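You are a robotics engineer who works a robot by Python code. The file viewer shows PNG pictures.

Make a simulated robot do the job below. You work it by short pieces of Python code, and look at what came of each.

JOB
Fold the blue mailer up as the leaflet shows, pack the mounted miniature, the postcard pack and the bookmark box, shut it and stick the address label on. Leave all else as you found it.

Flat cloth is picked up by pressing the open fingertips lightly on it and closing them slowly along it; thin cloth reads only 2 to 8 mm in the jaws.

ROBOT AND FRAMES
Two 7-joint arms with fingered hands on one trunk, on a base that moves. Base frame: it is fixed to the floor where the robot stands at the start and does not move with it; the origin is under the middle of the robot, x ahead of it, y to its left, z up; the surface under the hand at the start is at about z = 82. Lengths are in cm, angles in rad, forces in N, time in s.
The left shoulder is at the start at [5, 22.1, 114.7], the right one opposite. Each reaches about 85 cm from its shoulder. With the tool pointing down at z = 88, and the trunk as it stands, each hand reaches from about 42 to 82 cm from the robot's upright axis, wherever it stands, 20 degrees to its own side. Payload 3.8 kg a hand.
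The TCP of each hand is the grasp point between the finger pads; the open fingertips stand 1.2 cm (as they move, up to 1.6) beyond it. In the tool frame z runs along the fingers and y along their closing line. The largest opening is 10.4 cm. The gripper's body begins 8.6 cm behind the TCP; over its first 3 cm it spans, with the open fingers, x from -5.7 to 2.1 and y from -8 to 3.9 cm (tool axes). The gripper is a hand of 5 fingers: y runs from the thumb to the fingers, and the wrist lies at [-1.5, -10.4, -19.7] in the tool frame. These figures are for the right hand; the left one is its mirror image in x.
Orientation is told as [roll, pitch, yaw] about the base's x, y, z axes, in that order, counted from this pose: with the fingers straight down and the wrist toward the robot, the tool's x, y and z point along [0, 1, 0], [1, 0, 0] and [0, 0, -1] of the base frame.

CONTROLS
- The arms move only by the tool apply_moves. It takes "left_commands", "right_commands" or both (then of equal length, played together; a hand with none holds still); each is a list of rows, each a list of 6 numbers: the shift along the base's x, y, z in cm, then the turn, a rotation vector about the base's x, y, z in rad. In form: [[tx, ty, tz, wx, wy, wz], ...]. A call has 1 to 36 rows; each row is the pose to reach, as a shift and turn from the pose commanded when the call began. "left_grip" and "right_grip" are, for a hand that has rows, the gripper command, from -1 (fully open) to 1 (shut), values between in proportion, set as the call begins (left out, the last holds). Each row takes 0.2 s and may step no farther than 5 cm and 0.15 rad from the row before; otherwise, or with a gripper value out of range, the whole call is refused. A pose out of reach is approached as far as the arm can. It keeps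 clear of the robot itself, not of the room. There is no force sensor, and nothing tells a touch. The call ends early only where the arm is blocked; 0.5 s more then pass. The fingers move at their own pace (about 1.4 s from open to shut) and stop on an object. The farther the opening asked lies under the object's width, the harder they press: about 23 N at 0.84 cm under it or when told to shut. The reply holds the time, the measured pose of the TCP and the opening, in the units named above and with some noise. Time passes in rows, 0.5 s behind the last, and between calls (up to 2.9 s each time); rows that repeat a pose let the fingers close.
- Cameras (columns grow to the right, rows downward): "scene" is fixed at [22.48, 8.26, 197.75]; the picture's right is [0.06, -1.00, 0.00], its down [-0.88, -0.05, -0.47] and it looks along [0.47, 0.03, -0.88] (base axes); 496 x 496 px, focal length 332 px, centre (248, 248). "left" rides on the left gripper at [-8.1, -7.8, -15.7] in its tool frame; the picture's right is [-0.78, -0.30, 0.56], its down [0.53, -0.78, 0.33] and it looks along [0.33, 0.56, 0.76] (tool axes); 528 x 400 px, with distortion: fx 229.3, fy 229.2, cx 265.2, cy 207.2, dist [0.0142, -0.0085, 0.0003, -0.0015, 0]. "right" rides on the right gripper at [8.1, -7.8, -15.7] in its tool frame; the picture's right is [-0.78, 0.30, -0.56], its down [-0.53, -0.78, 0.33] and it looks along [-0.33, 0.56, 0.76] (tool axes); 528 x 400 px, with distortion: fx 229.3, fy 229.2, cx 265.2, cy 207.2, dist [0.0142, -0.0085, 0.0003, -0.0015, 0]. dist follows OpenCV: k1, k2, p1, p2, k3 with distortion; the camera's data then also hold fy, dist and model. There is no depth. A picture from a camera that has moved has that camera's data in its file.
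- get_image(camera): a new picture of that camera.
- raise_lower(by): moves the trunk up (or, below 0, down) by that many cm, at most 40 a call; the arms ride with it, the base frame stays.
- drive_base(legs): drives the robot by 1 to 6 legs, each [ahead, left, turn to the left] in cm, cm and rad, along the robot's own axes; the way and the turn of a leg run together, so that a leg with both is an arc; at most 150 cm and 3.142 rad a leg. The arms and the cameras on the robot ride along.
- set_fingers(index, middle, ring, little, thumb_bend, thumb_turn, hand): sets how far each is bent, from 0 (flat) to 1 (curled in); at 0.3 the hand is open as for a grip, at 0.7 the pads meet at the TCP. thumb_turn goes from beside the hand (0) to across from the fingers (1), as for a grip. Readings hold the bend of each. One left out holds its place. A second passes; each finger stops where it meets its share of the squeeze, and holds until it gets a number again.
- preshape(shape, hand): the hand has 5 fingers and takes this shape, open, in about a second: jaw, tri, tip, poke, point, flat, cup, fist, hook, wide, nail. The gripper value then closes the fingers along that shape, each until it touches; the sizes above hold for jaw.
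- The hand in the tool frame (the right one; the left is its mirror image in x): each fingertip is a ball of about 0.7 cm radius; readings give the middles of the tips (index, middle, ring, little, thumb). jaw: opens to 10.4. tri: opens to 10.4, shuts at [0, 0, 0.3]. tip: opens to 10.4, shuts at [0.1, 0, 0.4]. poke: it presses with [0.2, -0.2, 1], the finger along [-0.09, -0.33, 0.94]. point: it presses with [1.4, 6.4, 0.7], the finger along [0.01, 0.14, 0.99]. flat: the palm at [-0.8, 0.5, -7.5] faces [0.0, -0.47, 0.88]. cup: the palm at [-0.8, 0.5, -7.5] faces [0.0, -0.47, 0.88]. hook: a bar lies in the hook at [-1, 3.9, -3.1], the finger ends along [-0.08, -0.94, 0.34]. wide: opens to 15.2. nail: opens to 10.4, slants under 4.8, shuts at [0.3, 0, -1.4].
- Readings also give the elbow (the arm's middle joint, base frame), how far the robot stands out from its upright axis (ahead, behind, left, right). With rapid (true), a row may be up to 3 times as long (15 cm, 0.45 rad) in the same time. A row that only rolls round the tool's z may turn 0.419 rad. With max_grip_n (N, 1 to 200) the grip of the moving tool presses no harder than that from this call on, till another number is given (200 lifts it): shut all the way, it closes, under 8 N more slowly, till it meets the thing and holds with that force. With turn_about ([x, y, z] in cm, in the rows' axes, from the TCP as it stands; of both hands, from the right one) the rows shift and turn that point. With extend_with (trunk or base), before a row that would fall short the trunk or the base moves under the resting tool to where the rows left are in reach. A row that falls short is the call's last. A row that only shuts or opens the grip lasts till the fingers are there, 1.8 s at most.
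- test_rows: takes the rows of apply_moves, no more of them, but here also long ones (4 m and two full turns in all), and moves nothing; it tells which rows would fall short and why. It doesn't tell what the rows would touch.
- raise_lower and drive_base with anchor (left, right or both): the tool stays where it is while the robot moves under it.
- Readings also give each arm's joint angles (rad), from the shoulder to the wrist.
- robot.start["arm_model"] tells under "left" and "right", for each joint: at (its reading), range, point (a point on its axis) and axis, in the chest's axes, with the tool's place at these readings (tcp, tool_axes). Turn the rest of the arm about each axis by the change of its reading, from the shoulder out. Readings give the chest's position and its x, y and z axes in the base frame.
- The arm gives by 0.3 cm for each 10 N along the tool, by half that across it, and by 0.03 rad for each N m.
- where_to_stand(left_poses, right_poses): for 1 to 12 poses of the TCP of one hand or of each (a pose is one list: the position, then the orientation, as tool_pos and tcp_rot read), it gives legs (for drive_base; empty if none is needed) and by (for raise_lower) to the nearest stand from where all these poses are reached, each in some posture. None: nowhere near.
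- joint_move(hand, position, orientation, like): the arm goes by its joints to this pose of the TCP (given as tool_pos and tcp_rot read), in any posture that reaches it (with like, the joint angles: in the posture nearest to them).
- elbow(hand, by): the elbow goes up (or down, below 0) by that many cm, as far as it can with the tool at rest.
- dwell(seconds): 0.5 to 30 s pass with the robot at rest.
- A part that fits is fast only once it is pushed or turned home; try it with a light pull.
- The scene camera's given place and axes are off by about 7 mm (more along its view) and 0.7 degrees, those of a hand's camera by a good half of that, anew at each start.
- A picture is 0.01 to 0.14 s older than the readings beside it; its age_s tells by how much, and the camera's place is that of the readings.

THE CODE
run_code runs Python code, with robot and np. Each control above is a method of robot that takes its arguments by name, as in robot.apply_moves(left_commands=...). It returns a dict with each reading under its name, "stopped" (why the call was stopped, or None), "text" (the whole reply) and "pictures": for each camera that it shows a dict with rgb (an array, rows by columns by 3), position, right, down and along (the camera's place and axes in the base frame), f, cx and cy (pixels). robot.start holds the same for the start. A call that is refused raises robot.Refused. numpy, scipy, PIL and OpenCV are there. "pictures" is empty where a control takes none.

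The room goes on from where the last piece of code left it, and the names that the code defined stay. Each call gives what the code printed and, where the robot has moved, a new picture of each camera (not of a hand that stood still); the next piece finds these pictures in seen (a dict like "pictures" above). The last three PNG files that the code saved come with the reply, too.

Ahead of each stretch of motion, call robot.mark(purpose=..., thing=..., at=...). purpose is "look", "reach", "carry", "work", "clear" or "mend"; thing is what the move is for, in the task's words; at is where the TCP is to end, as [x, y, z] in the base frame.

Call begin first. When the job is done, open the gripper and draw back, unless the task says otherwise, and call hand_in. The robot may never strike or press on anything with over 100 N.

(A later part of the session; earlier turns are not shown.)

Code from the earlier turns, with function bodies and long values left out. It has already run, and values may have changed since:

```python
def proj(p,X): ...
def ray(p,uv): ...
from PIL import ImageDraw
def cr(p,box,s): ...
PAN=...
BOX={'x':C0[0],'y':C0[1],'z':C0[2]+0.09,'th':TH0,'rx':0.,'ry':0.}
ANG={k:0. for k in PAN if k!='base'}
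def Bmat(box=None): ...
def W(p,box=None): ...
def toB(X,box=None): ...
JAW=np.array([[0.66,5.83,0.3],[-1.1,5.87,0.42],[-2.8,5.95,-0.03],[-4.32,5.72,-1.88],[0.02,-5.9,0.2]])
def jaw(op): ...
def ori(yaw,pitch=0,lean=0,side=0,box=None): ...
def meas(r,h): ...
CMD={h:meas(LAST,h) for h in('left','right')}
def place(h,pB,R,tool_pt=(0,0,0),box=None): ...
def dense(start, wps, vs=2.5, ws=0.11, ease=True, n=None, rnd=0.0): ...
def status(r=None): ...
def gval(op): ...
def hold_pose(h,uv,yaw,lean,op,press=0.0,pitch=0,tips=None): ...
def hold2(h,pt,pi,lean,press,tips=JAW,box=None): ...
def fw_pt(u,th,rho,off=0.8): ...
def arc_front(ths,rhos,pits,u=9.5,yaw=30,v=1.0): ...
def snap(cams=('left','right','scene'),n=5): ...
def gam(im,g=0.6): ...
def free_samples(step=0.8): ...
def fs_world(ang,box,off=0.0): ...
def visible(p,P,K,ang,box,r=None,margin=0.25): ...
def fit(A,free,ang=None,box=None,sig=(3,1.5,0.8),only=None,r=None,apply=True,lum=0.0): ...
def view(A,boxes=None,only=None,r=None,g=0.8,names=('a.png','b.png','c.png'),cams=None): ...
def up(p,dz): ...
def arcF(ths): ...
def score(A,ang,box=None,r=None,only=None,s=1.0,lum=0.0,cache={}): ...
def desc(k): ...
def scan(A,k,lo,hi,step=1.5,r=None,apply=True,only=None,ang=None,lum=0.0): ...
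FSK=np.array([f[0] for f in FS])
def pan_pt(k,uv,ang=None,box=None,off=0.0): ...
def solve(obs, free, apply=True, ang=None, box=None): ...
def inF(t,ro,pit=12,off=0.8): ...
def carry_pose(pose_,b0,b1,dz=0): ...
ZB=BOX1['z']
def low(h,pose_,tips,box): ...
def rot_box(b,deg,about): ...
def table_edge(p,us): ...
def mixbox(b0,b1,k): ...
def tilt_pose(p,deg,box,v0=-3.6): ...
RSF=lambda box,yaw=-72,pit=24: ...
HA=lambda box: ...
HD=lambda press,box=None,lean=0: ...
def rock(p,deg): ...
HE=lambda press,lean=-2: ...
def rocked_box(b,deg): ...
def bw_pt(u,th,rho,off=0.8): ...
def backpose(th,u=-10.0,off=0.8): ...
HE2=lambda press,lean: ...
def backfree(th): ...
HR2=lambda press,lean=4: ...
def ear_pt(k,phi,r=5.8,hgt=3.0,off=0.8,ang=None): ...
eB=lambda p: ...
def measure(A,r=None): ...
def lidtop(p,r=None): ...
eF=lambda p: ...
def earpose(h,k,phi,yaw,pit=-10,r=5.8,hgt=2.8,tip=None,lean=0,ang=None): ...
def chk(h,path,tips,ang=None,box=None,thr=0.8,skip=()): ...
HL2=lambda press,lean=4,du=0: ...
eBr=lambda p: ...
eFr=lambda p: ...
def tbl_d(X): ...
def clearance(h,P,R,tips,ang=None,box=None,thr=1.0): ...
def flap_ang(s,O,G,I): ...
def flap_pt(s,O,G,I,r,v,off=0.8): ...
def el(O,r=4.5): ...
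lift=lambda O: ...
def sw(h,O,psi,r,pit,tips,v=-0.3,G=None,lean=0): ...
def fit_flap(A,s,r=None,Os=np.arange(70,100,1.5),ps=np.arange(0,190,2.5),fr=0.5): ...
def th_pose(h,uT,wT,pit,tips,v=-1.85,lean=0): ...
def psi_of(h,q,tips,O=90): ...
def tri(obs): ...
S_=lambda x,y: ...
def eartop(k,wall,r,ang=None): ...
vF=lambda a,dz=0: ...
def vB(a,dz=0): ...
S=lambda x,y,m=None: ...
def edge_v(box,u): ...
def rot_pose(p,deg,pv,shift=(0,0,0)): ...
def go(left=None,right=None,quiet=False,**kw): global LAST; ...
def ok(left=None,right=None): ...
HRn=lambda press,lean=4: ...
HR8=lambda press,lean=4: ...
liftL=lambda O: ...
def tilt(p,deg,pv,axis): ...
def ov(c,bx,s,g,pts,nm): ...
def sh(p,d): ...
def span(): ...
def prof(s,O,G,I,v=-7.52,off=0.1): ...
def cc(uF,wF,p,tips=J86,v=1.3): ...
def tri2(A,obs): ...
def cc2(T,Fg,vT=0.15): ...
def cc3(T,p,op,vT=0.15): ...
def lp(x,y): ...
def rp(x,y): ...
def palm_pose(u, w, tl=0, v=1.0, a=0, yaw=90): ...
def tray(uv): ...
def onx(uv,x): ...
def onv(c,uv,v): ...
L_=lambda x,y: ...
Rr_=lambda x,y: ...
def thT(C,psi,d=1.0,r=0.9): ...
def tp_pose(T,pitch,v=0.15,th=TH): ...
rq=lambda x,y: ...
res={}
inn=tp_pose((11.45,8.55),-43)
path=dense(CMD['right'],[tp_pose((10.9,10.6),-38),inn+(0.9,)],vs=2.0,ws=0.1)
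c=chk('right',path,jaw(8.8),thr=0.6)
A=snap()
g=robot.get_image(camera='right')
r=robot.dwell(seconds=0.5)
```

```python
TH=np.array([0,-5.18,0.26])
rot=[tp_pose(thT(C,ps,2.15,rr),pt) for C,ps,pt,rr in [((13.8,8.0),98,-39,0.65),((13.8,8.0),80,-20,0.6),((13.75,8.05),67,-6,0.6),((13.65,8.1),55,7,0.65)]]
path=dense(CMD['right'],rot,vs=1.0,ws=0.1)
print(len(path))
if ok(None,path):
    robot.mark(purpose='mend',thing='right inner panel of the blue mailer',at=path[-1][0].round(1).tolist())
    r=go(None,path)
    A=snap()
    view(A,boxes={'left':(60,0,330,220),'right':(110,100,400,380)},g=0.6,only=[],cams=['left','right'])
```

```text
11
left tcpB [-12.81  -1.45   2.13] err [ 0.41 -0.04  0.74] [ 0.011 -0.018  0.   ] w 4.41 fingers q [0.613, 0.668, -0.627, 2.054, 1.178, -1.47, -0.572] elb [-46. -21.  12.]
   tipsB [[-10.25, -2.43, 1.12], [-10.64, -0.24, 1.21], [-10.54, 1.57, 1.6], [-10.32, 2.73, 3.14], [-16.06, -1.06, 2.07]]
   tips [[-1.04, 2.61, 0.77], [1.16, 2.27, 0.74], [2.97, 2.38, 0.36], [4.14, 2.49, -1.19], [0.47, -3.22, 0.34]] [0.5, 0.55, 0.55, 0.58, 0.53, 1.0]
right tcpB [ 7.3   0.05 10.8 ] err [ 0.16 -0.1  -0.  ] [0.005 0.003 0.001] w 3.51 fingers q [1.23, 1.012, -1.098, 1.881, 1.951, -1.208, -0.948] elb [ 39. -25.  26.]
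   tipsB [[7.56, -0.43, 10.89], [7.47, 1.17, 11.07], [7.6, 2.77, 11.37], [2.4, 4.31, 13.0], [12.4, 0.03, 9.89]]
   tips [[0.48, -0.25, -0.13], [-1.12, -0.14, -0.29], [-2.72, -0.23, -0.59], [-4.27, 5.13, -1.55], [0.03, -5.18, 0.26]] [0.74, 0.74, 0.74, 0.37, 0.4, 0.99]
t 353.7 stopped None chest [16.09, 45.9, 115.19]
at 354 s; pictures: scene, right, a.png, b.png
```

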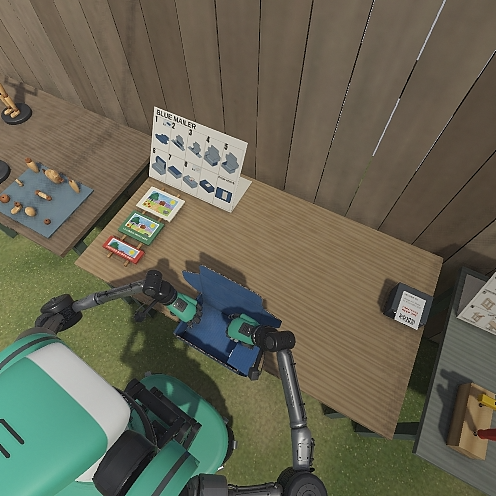

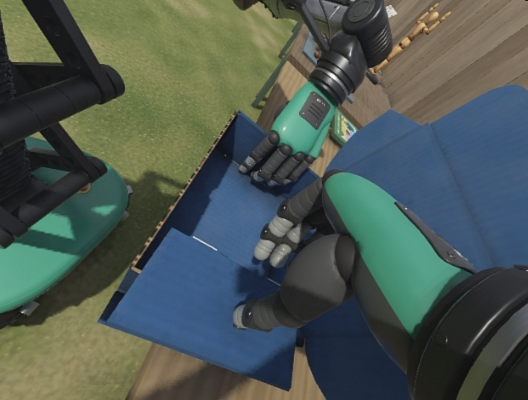

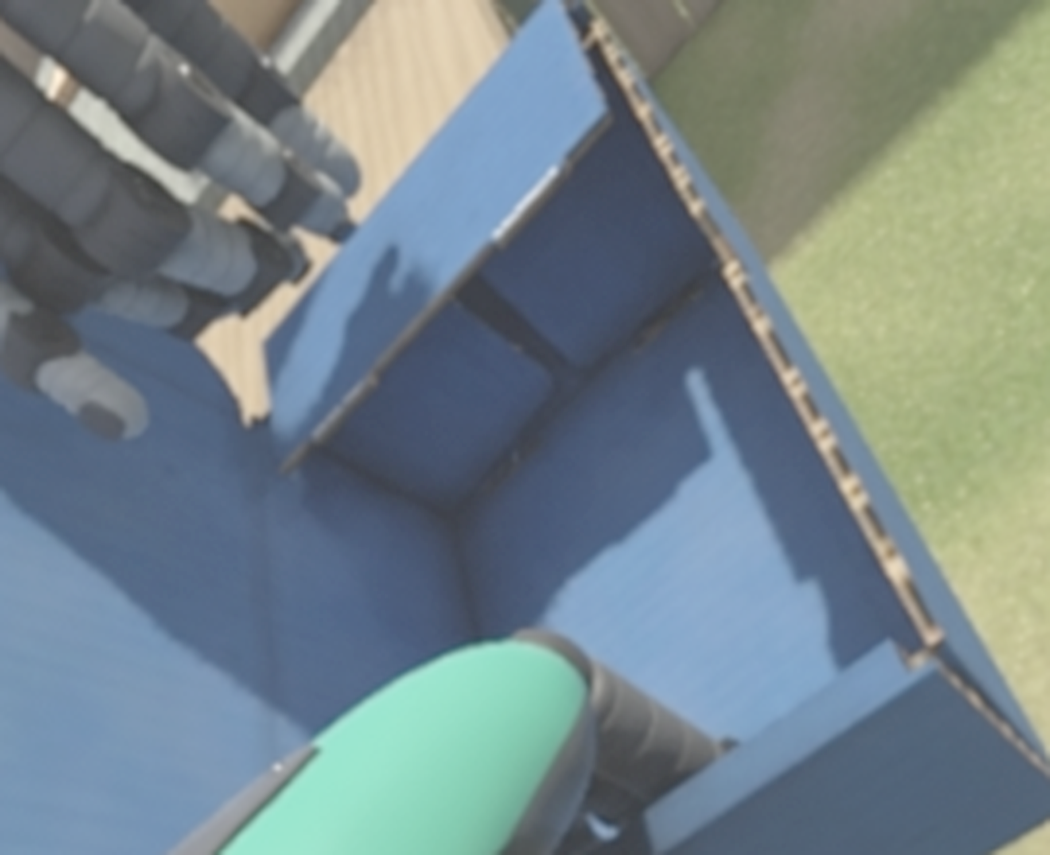

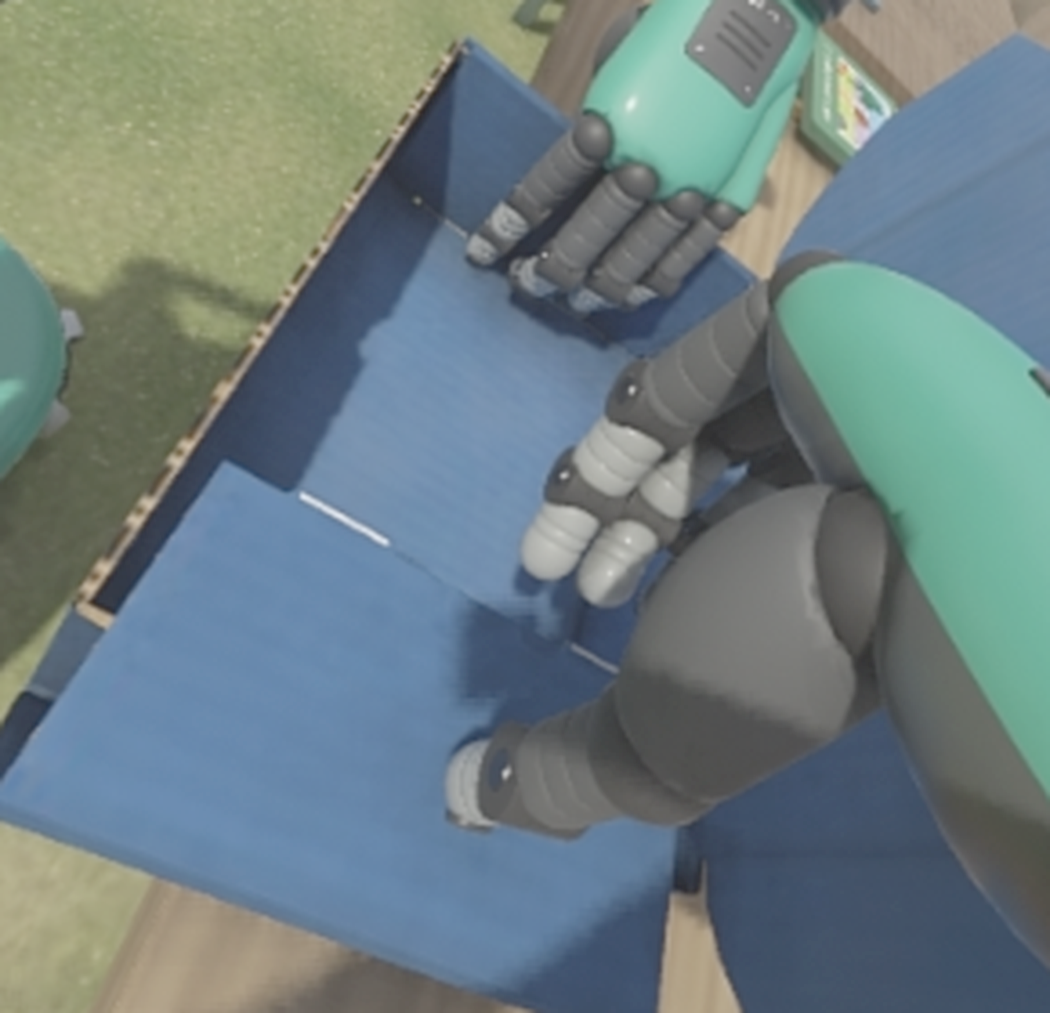

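```python
l2=lambda x,y:(60+x/3.889-.5,y/3.889-.5); r2=lambda x,y:(110+x/3.62-.5,100+y/3.62-.5)
a,b=fit(A,['pose'],sig=(1.2,0.7),only=[i for i,k in enumerate(PAN) if k not in('Or','Gr','Ir')] if FSK.dtype.kind in 'iu' else [k for k in PAN if k not in('Or','Gr','Ir')],apply=False); print(toB([b['x'],b['y'],ZB])); BOX.update(b)
for nm,obs in dict(tabF={'left':l2(555,171),'right':r2(301,495)},tabB={'left':l2(496,238),'right':r2(388,543)},corner={'left':l2(610,115),'right':r2(223,461)},ear={'left':l2(597,30),'right':r2(82,605)},backtop={'left':l2(266,343),'right':(289,388)}).items():
    X,e=tri2(A,obs); print(nm,toB(X).round(2),e)
gam(cr(A['right'],(80,250,200,370),8),0.6).save('a.png'); gam(cr(A['right'],(230,300,330,400),10),0.6).save('b.png')
m=proj(A['scene'],W([12,0,8]))[0].astype(int); gam(cr(A['scene'],(m[0]-45,m[1]-45,m[0]+45,m[1]+45),11),0.7).save('c.png')
```

```text
fit {'x': 49.38, 'y': 20.32, 'th': -0.456} th deg -26.12 score 21.73
[ 0.019 -0.097  0.   ]
tabF [ 7.56 -5.22  7.34] [0.12, 0.12]
tabB [ 7.55 -2.85  7.33] [0.15, 0.15]
corner [ 7.7  -7.13  7.21] [0.15, 0.15]
ear [11.7  -7.88  7.18] [0.13, 0.13]
backtop [15.1   7.38  7.36] [0.19, 0.19]
at 354 s; pictures: a.png, b.png, c.png
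```

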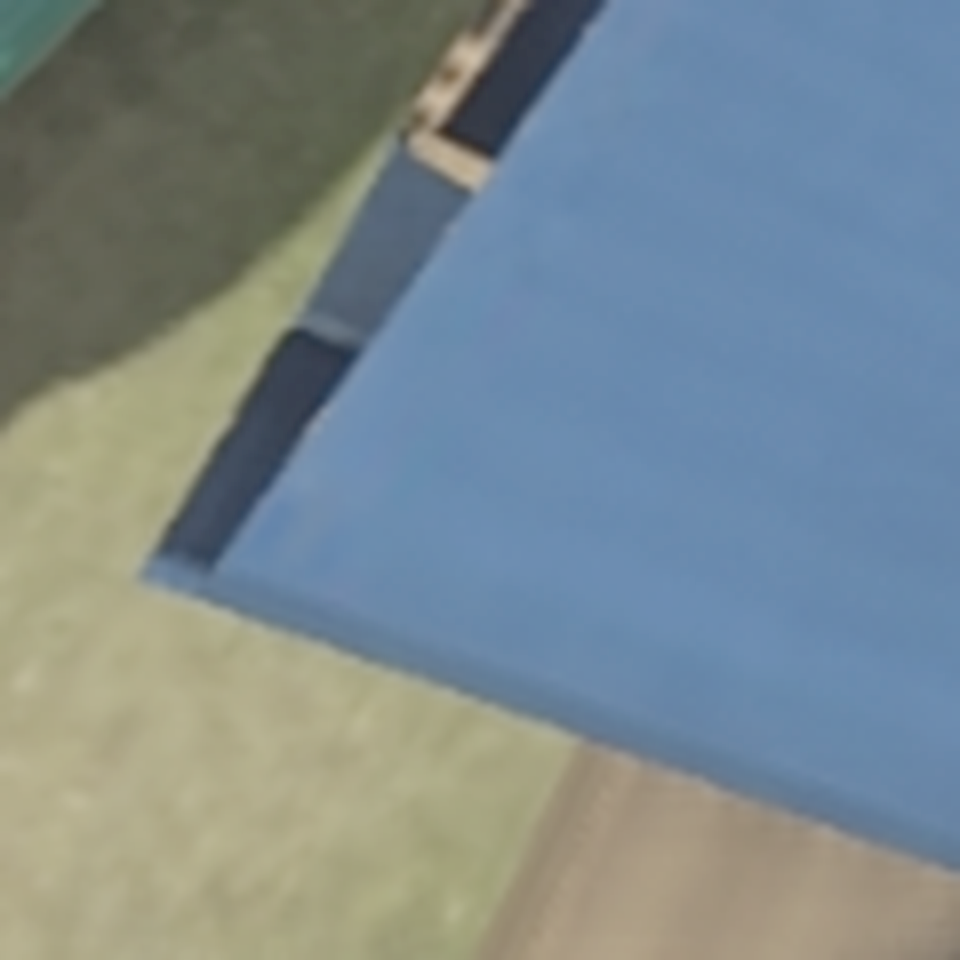

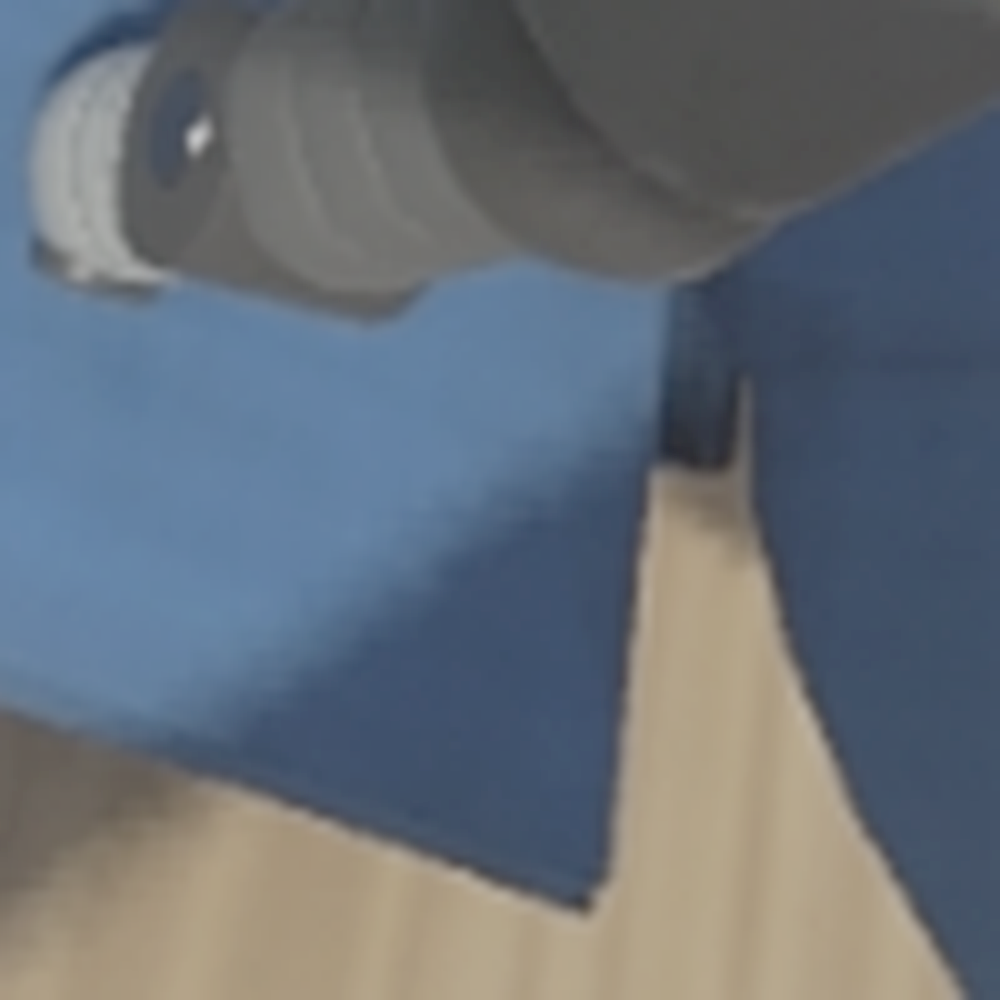

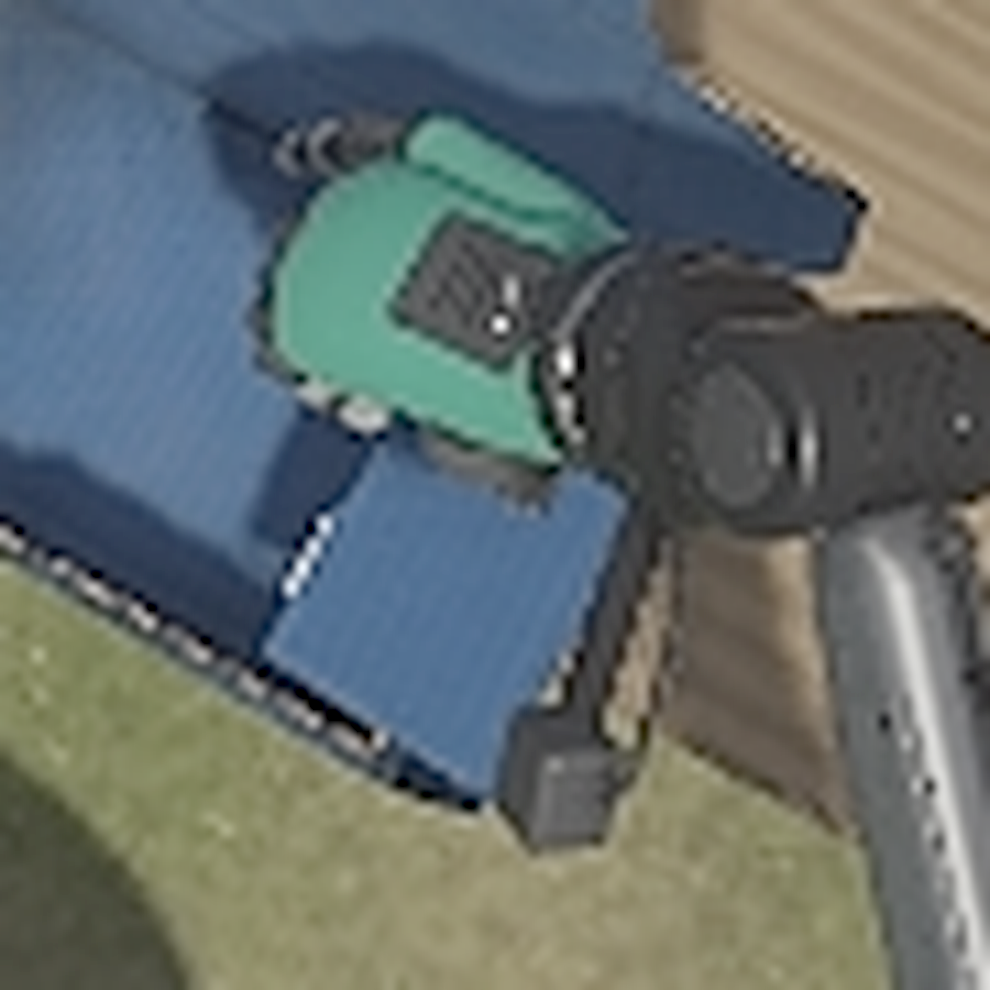

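```python
ANG.update(Or=65,Gr=37,Ir=78)
print(toB(pan_pt('Ir',(20.35,0))).round(2),toB(pan_pt('Ir',(27.65,0))).round(2))
TH=np.array([0,-6.0,0.2])
path=dense(CMD['right'],[tp_pose((15.3,9.6),0),tp_pose((16.45,8.6),-8),tp_pose((16.15,7.75),-12)+(0.6,)],vs=1.2,ws=0.1)
print(len(path),chk('right',path,JAW,thr=0.6))
if ok(None,path):
    robot.mark(purpose='mend',thing='right inner panel of the blue mailer',at=path[-1][0].round(1).tolist())
    r=go(None,path,right_grip=-1,quiet=True)
    r=robot.set_fingers(index=0.71,middle=0.71,ring=0.7,hand='right'); r=robot.dwell(seconds=0.5); LAST=r; status(r)
    A=snap()
    view(A,boxes={'left':(60,0,330,220),'right':(110,130,370,380)},g=0.6,only=[],cams=['left','right'])
```

```text
[15.1  -0.    7.59] [7.8  0.   7.59]
8 {}
left tcpB [-12.84  -1.36   2.13] err [ 0.4  -0.04  0.74] [ 0.011 -0.018  0.   ] w 4.41 fingers q [0.611, 0.668, -0.628, 2.051, 1.176, -1.466, -0.574] elb [-46. -20.  13.]
   tipsB [[-10.28, -2.33, 1.12], [-10.67, -0.14, 1.21], [-10.57, 1.67, 1.6], [-10.35, 2.83, 3.14], [-16.09, -0.96, 2.07]]
   tips [[-1.04, 2.61, 0.77], [1.16, 2.27, 0.74], [2.97, 2.38, 0.36], [4.14, 2.49, -1.19], [0.47, -3.22, 0.34]] [0.5, 0.55, 0.55, 0.58, 0.53, 1.0]
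right tcpB [11.05  0.11  7.05] err [ 0.05 -0.04  0.08] [ 0.003  0.006 -0.005] w 4.73 fingers q [1.311, 0.976, -1.227, 1.894, 1.681, -1.335, -0.815] elb [ 38. -24.  27.]
   tipsB [[10.83, -0.46, 6.76], [10.66, 1.12, 6.79], [10.27, 2.97, 6.89], [5.11, 4.51, 7.72], [16.79, 0.06, 8.02]]
   tips [[0.57, 0.27, 0.23], [-1.01, 0.44, 0.17], [-2.86, 0.81, 0.0], [-4.37, 5.71, -1.85], [0.02, -5.82, 0.2]] [0.72, 0.71, 0.7, 0.3, 0.34, 0.98]
t 357.6 stopped None chest [16.09, 45.65, 115.29]
at 358 s; pictures: scene, right, a.png, b.png
```

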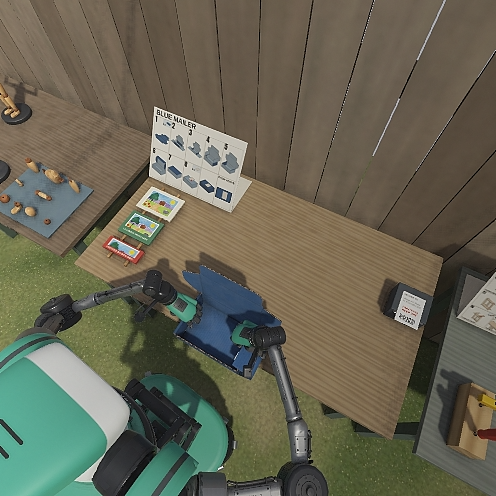

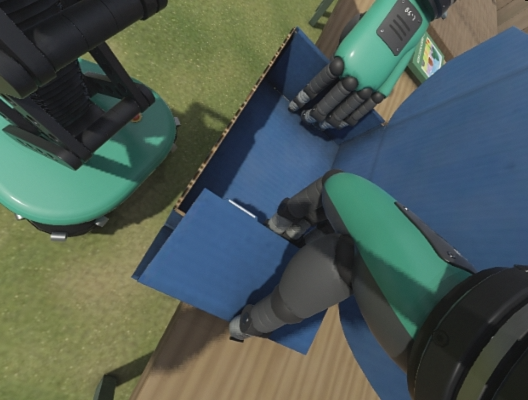

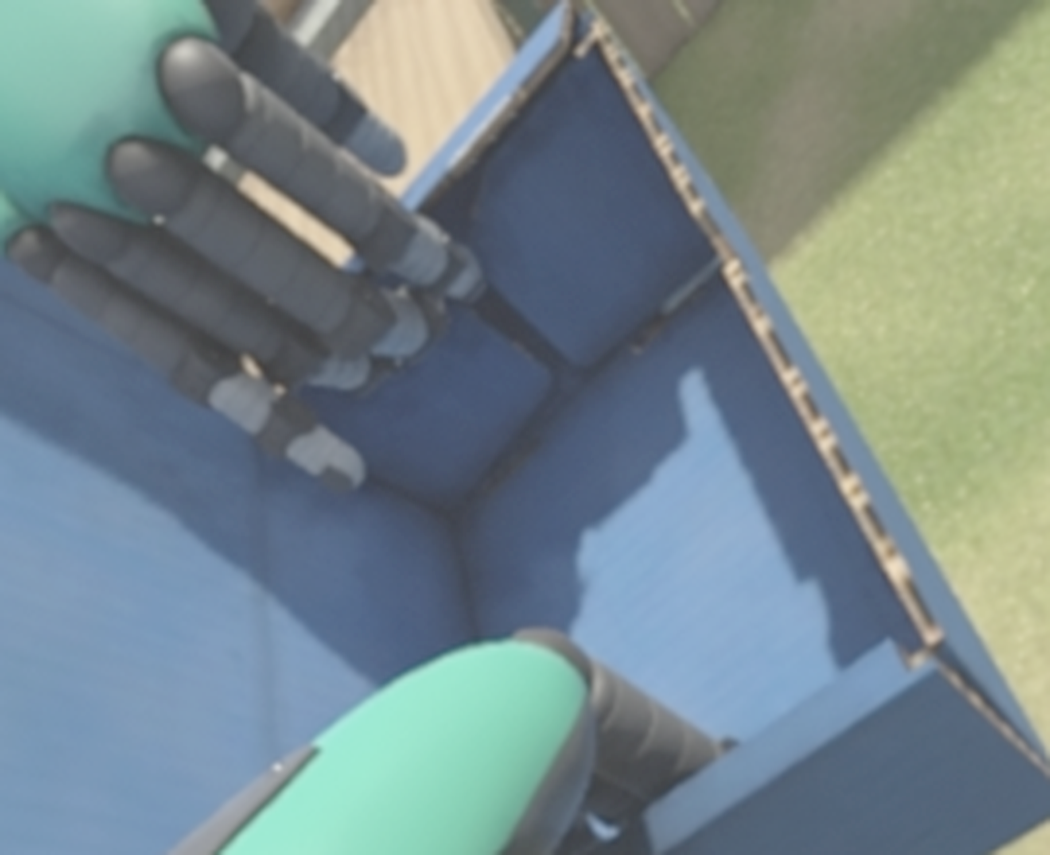

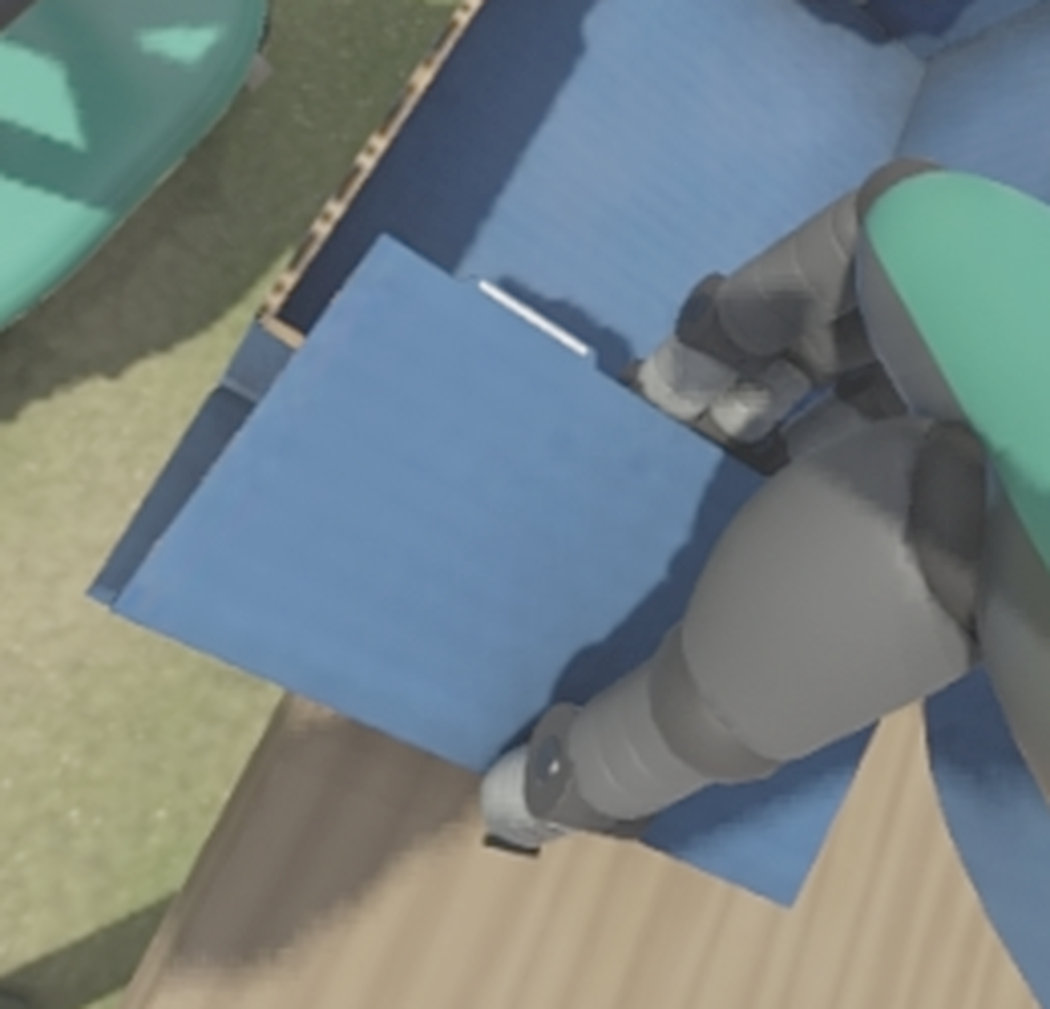

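```python
for nm,obs in dict(tabF={'left':l2(505,110),'right':rp(480,284)},tabB={'left':l2(450,166),'right':rp(587,352)},corner={'left':l2(573,30),'right':rp(384,234)},ear={'left':l2(597,30),'right':rp(262,320)}).items():
    X,e=tri2(A,obs); print(nm,toB(X).round(2),e)
    if nm=='corner': E=toB(X)
print('back corner',onv('right',rp(790,906),7.5))
o=toB(A['right']['position']); d=Bmat().T@ray(A['right'],rp(111,607))[0]
ts=np.linspace(10,25,1501); X=o+ts[:,None]*d; dist=np.hypot(X[:,0]-E[0],X[:,2]-E[2]); rad=np.hypot(X[:,0]-12.03,X[:,2]); i=np.argmin(abs(rad-8.25)); print('front corner',X[i].round(2),dist[i])
```

```text
tabF [ 9.53 -5.    8.35] [0.1, 0.1]
tabB [ 9.6  -2.78  8.51] [0.23, 0.23]
corner [ 9.73 -7.22  8.32] [0.44, 0.44]
ear [11.81 -7.81  7.14] [0.19, 0.19]
back corner [16.75  7.5   6.92]
front corner [16.78 -7.1   6.75] 7.219584222524307
at 358 s; pictures: none, as the robot has not moved
```

```python
r=robot.set_fingers(thumb_bend=0.23,hand='right'); LAST=r; status(r)
```

```text
left tcpB [-12.84  -1.36   2.13] err [ 0.4  -0.04  0.74] [ 0.011 -0.018  0.   ] w 4.41 fingers q [0.611, 0.668, -0.628, 2.051, 1.176, -1.466, -0.574] elb [-46. -20.  13.]
   tipsB [[-10.28, -2.33, 1.12], [-10.67, -0.14, 1.21], [-10.57, 1.67, 1.6], [-10.35, 2.83, 3.14], [-16.09, -0.96, 2.07]]
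   tips [[-1.04, 2.61, 0.77], [1.16, 2.27, 0.74], [2.97, 2.38, 0.36], [4.14, 2.49, -1.19], [0.47, -3.22, 0.34]] [0.5, 0.55, 0.55, 0.58, 0.53, 1.0]
right tcpB [11.05  0.12  7.05] err [ 0.05 -0.03  0.08] [ 0.001  0.006 -0.006] w 5.6 fingers q [1.311, 0.976, -1.227, 1.894, 1.681, -1.335, -0.815] elb [ 38. -24.  27.]
   tipsB [[10.63, -0.53, 6.65], [10.66, 1.13, 6.79], [10.27, 2.98, 6.89], [5.11, 4.52, 7.71], [17.31, 0.16, 8.43]]
   tips [[0.65, 0.49, 0.3], [-1.01, 0.44, 0.17], [-2.86, 0.81, 0.0], [-4.37, 5.71, -1.85], [-0.08, -6.41, -0.09]] [0.71, 0.71, 0.7, 0.3, 0.3, 0.98]
t 359.0 stopped None chest [16.09, 45.65, 115.29]
at 359 s; pictures: scene, right
```

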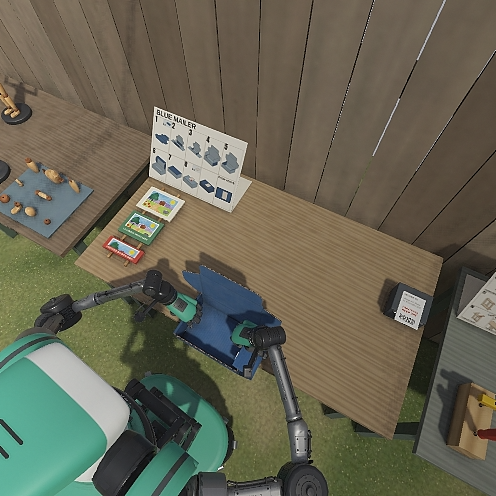

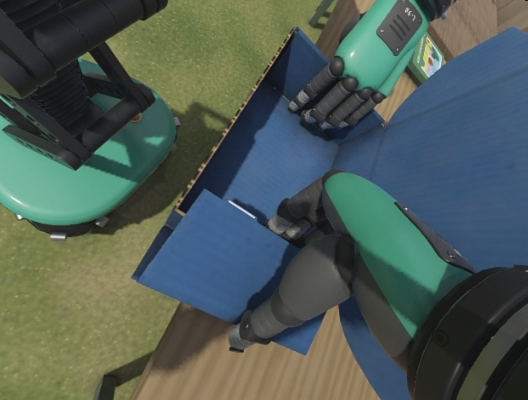

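```python
A=snap(('right',))
P_,R_=meas(LAST,'right')
im=gam(cr(A['right'],(200,280,300,380),10),0.6); d=ImageDraw.Draw(im)
for y,z in [(-5.82,0.2),(-6.41,-0.09),(-7.0,-0.35),(-7.6,-0.7)]:
    x_,y_=(proj(A['right'],P_+R_@np.array([-0.05,y,z]))[0]+.5-[200,280])*10; d.ellipse([x_-5,y_-5,x_+5,y_+5],fill=(255,0,0))
im.save('a.png')
```

```text
at 359 s; pictures: a.png
```

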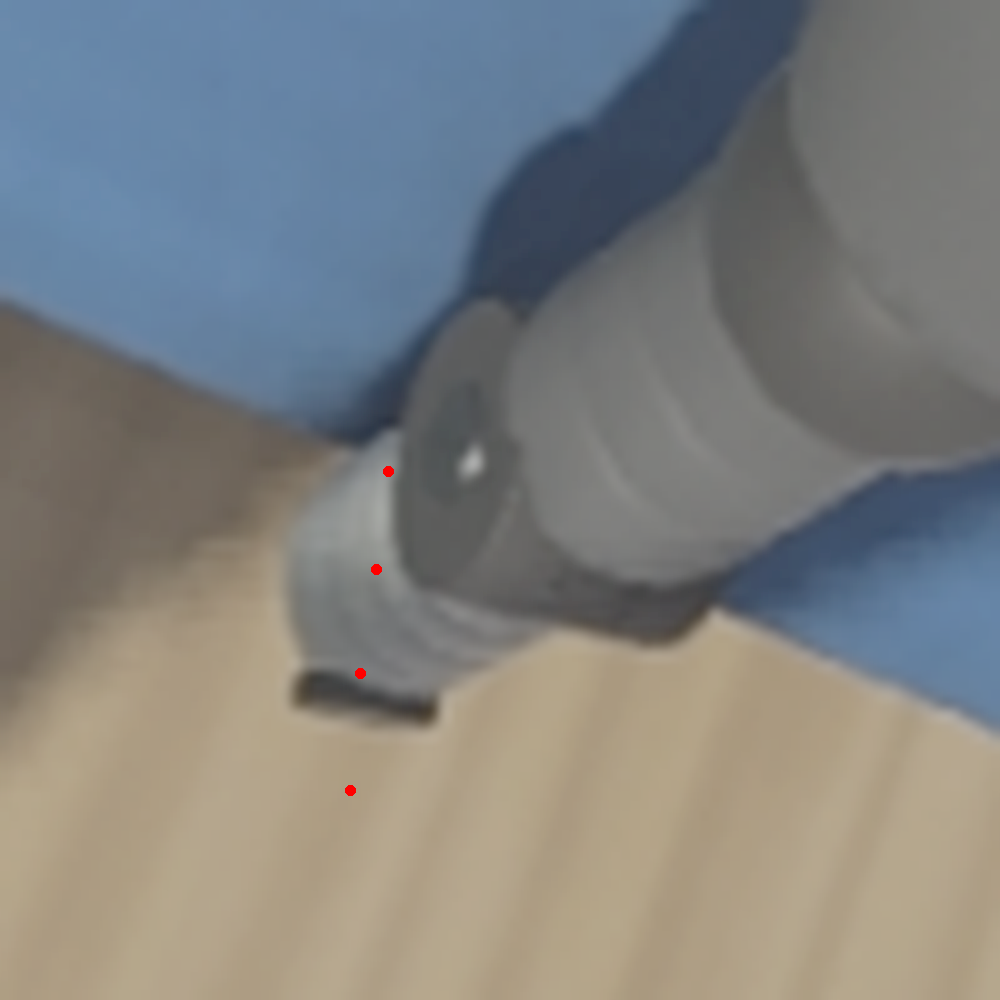

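```python
TH=np.array([-0.05,-6.5,-0.12])
def tp_pose(T,pitch,v=0.15): return place('right',(T[0],v,T[1]),ori(90,pitch,0),TH)
wp=[tp_pose((17.2,7.2),-3.5)+(0.6,),tp_pose((15.7,7.85),-3),tp_pose((14.3,8.35),0),tp_pose((13.1,8.6),6),tp_pose((12.55,8.7),18)]
path=dense(CMD['right'],wp,vs=0.9,ws=0.08)
print(len(path))
if ok(None,path):
    robot.mark(purpose='mend',thing='right inner panel of the blue mailer',at=path[-1][0].round(1).tolist())
    r=go(None,path)
    A=snap()
    view(A,boxes={'left':(60,0,330,220),'right':(110,130,370,380)},g=0.6,only=[],cams=['left','right'])
```

```text
12
left tcpB [-12.85  -1.38   2.13] err [ 0.39 -0.05  0.74] [ 0.011 -0.018  0.   ] w 4.41 fingers q [0.613, 0.668, -0.628, 2.053, 1.176, -1.468, -0.572] elb [-46. -20.  12.]
   tipsB [[-10.3, -2.35, 1.12], [-10.68, -0.16, 1.21], [-10.58, 1.65, 1.6], [-10.37, 2.81, 3.14], [-16.1, -0.98, 2.07]]
   tips [[-1.04, 2.61, 0.77], [1.16, 2.27, 0.74], [2.97, 2.38, 0.36], [4.14, 2.49, -1.19], [0.47, -3.22, 0.34]] [0.5, 0.55, 0.55, 0.58, 0.53, 1.0]
right tcpB [ 6.5  -0.02 10.91] err [ 0.17 -0.12  0.31] [ 0.004 -0.002 -0.003] w 5.07 fingers q [1.129, 1.052, -1.056, 1.861, 2.126, -1.112, -1.108] elb [ 40. -26.  25.]
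   tipsB [[6.2, -0.49, 10.8], [6.04, 1.0, 10.88], [5.74, 2.85, 11.17], [1.65, 4.36, 14.44], [12.39, 0.83, 9.05]]
   tips [[0.48, 0.26, 0.19], [-1.01, 0.44, 0.17], [-2.86, 0.81, 0.0], [-4.37, 5.71, -1.85], [-0.86, -6.17, -0.04]] [0.72, 0.71, 0.7, 0.3, 0.36, 1.0]
t 361.9 stopped None chest [16.04, 45.93, 115.27]
at 362 s; pictures: scene, right, a.png, b.png
```

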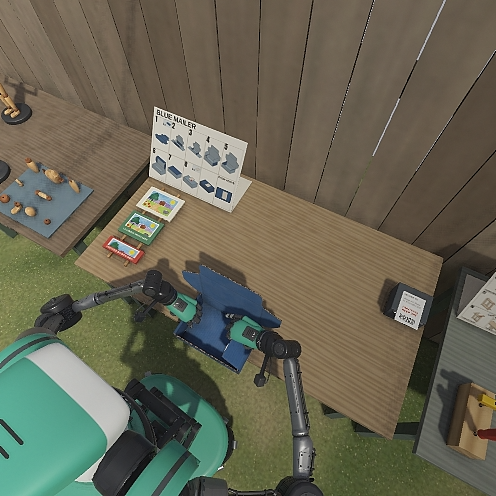

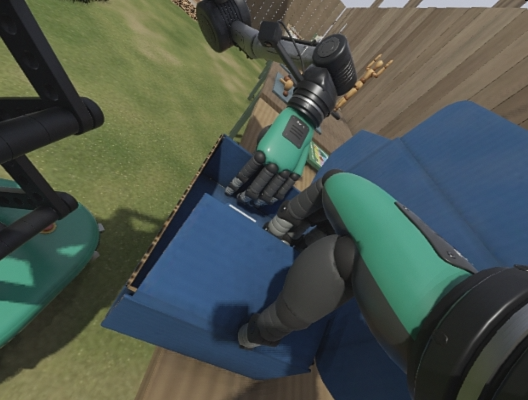

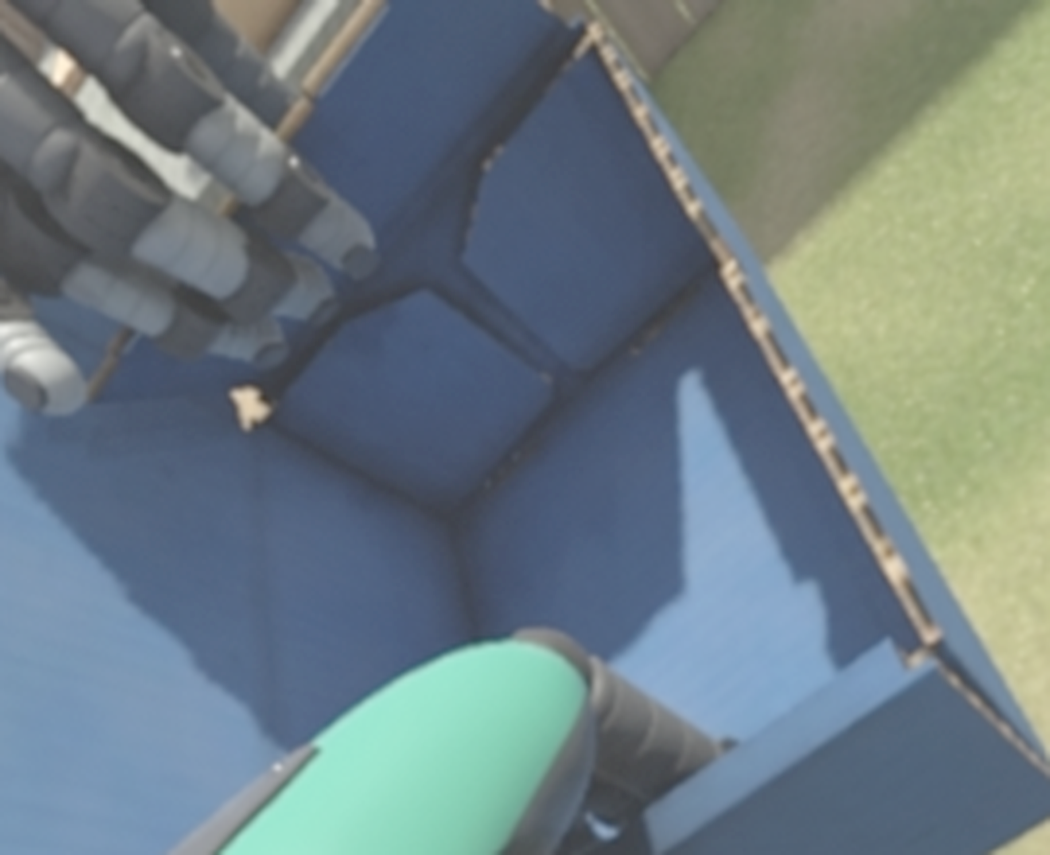

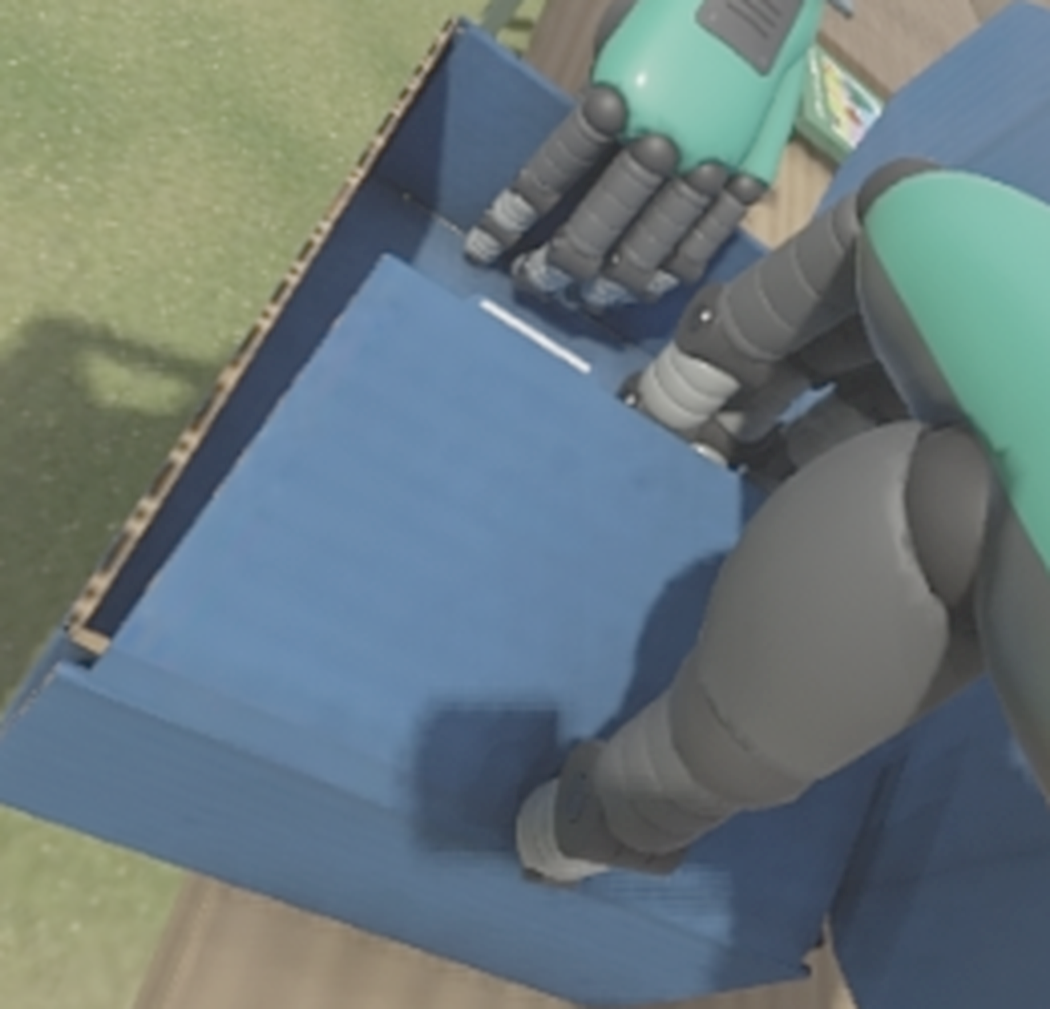

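```python
for nm,obs in dict(tabB={'left':l2(308,97),'right':rp(590,371)},Icorner={'left':l2(548,8),'right':rp(112,643)},walltop={'left':l2(578,22),'right':rp(60,662)},ear={'left':l2(597,30),'right':rp(72,632)}).items():
    X,e=tri2(A,obs); print(nm,toB(X).round(2),e)
print(onv('left',l2(88,402),7.22))
gam(cr(A['right'],(110,260,170,320),16),0.6).save('a.png')
```

```text
tabB [ 5.84 -2.68 12.51] [0.12, 0.12]
Icorner [11.93 -7.27  8.25] [0.05, 0.05]
walltop [12.12 -7.69  7.46] [0.03, 0.03]
ear [11.56 -7.88  7.21] [0.15, 0.15]
[ 6.42  7.22 12.11]
at 362 s; pictures: a.png
```

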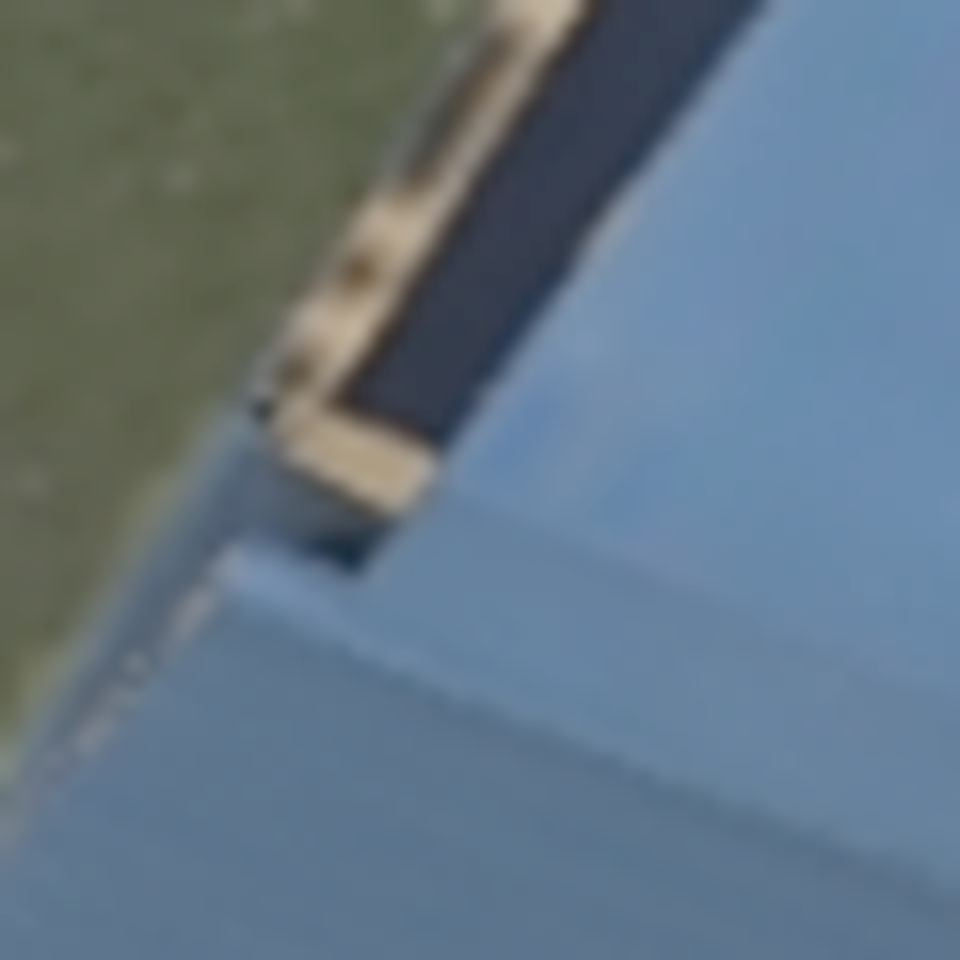

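```python
p0=CMD['right']; pv=W([11.93,0,8.3]); V_=Bmat()@np.array([0,1.,0])
def rotC(p,deg,du=0,dw=0): return sh(tilt(p,deg,pv,V_),(du,0,dw))
wp=[rotC(p0,12,0.05,0.1),rotC(p0,26,0.15,0.22),rotC(p0,40,0.25,0.3)]
path=dense(p0,wp,vs=0.9,ws=0.09)
print(len(path))
if ok(None,path):
    robot.mark(purpose='mend',thing='right inner panel of the blue mailer',at=path[-1][0].round(1).tolist())
    r=go(None,path)
    A=snap()
    view(A,boxes={'left':(60,0,330,220),'right':(110,130,370,380)},g=0.6,only=[],cams=['left','right'])
```

```text
10
left tcpB [-12.83  -1.36   2.12] err [ 0.41 -0.03  0.73] [ 0.011 -0.016  0.   ] w 4.41 fingers q [0.613, 0.668, -0.627, 2.054, 1.178, -1.47, -0.572] elb [-46. -20.  12.]
   tipsB [[-10.28, -2.33, 1.11], [-10.66, -0.14, 1.19], [-10.56, 1.67, 1.58], [-10.34, 2.83, 3.13], [-16.08, -0.96, 2.07]]
   tips [[-1.04, 2.61, 0.77], [1.16, 2.27, 0.74], [2.97, 2.38, 0.36], [4.14, 2.49, -1.19], [0.47, -3.22, 0.34]] [0.5, 0.56, 0.55, 0.58, 0.53, 1.0]
right tcpB [ 9.46  0.1  13.92] err [ 0.09 -0.   -0.04] [ 0.002 -0.005 -0.001] w 5.32 fingers q [0.628, 0.967, -0.618, 1.602, 2.705, -1.304, -1.621] elb [ 38. -31.  18.]
   tipsB [[8.9, -0.48, 14.34], [9.08, 1.11, 14.2], [9.08, 2.84, 14.44], [7.97, 4.45, 19.74], [12.64, 1.03, 8.82]]
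   tips [[0.57, 0.66, 0.24], [-1.01, 0.44, 0.17], [-2.75, 0.64, 0.05], [-4.37, 5.71, -1.85], [-0.93, -6.01, 0.03]] [0.71, 0.71, 0.7, 0.3, 0.34, 1.0]
t 364.5 stopped None chest [16.04, 45.82, 115.26]
at 365 s; pictures: scene, right, a.png, b.png
```

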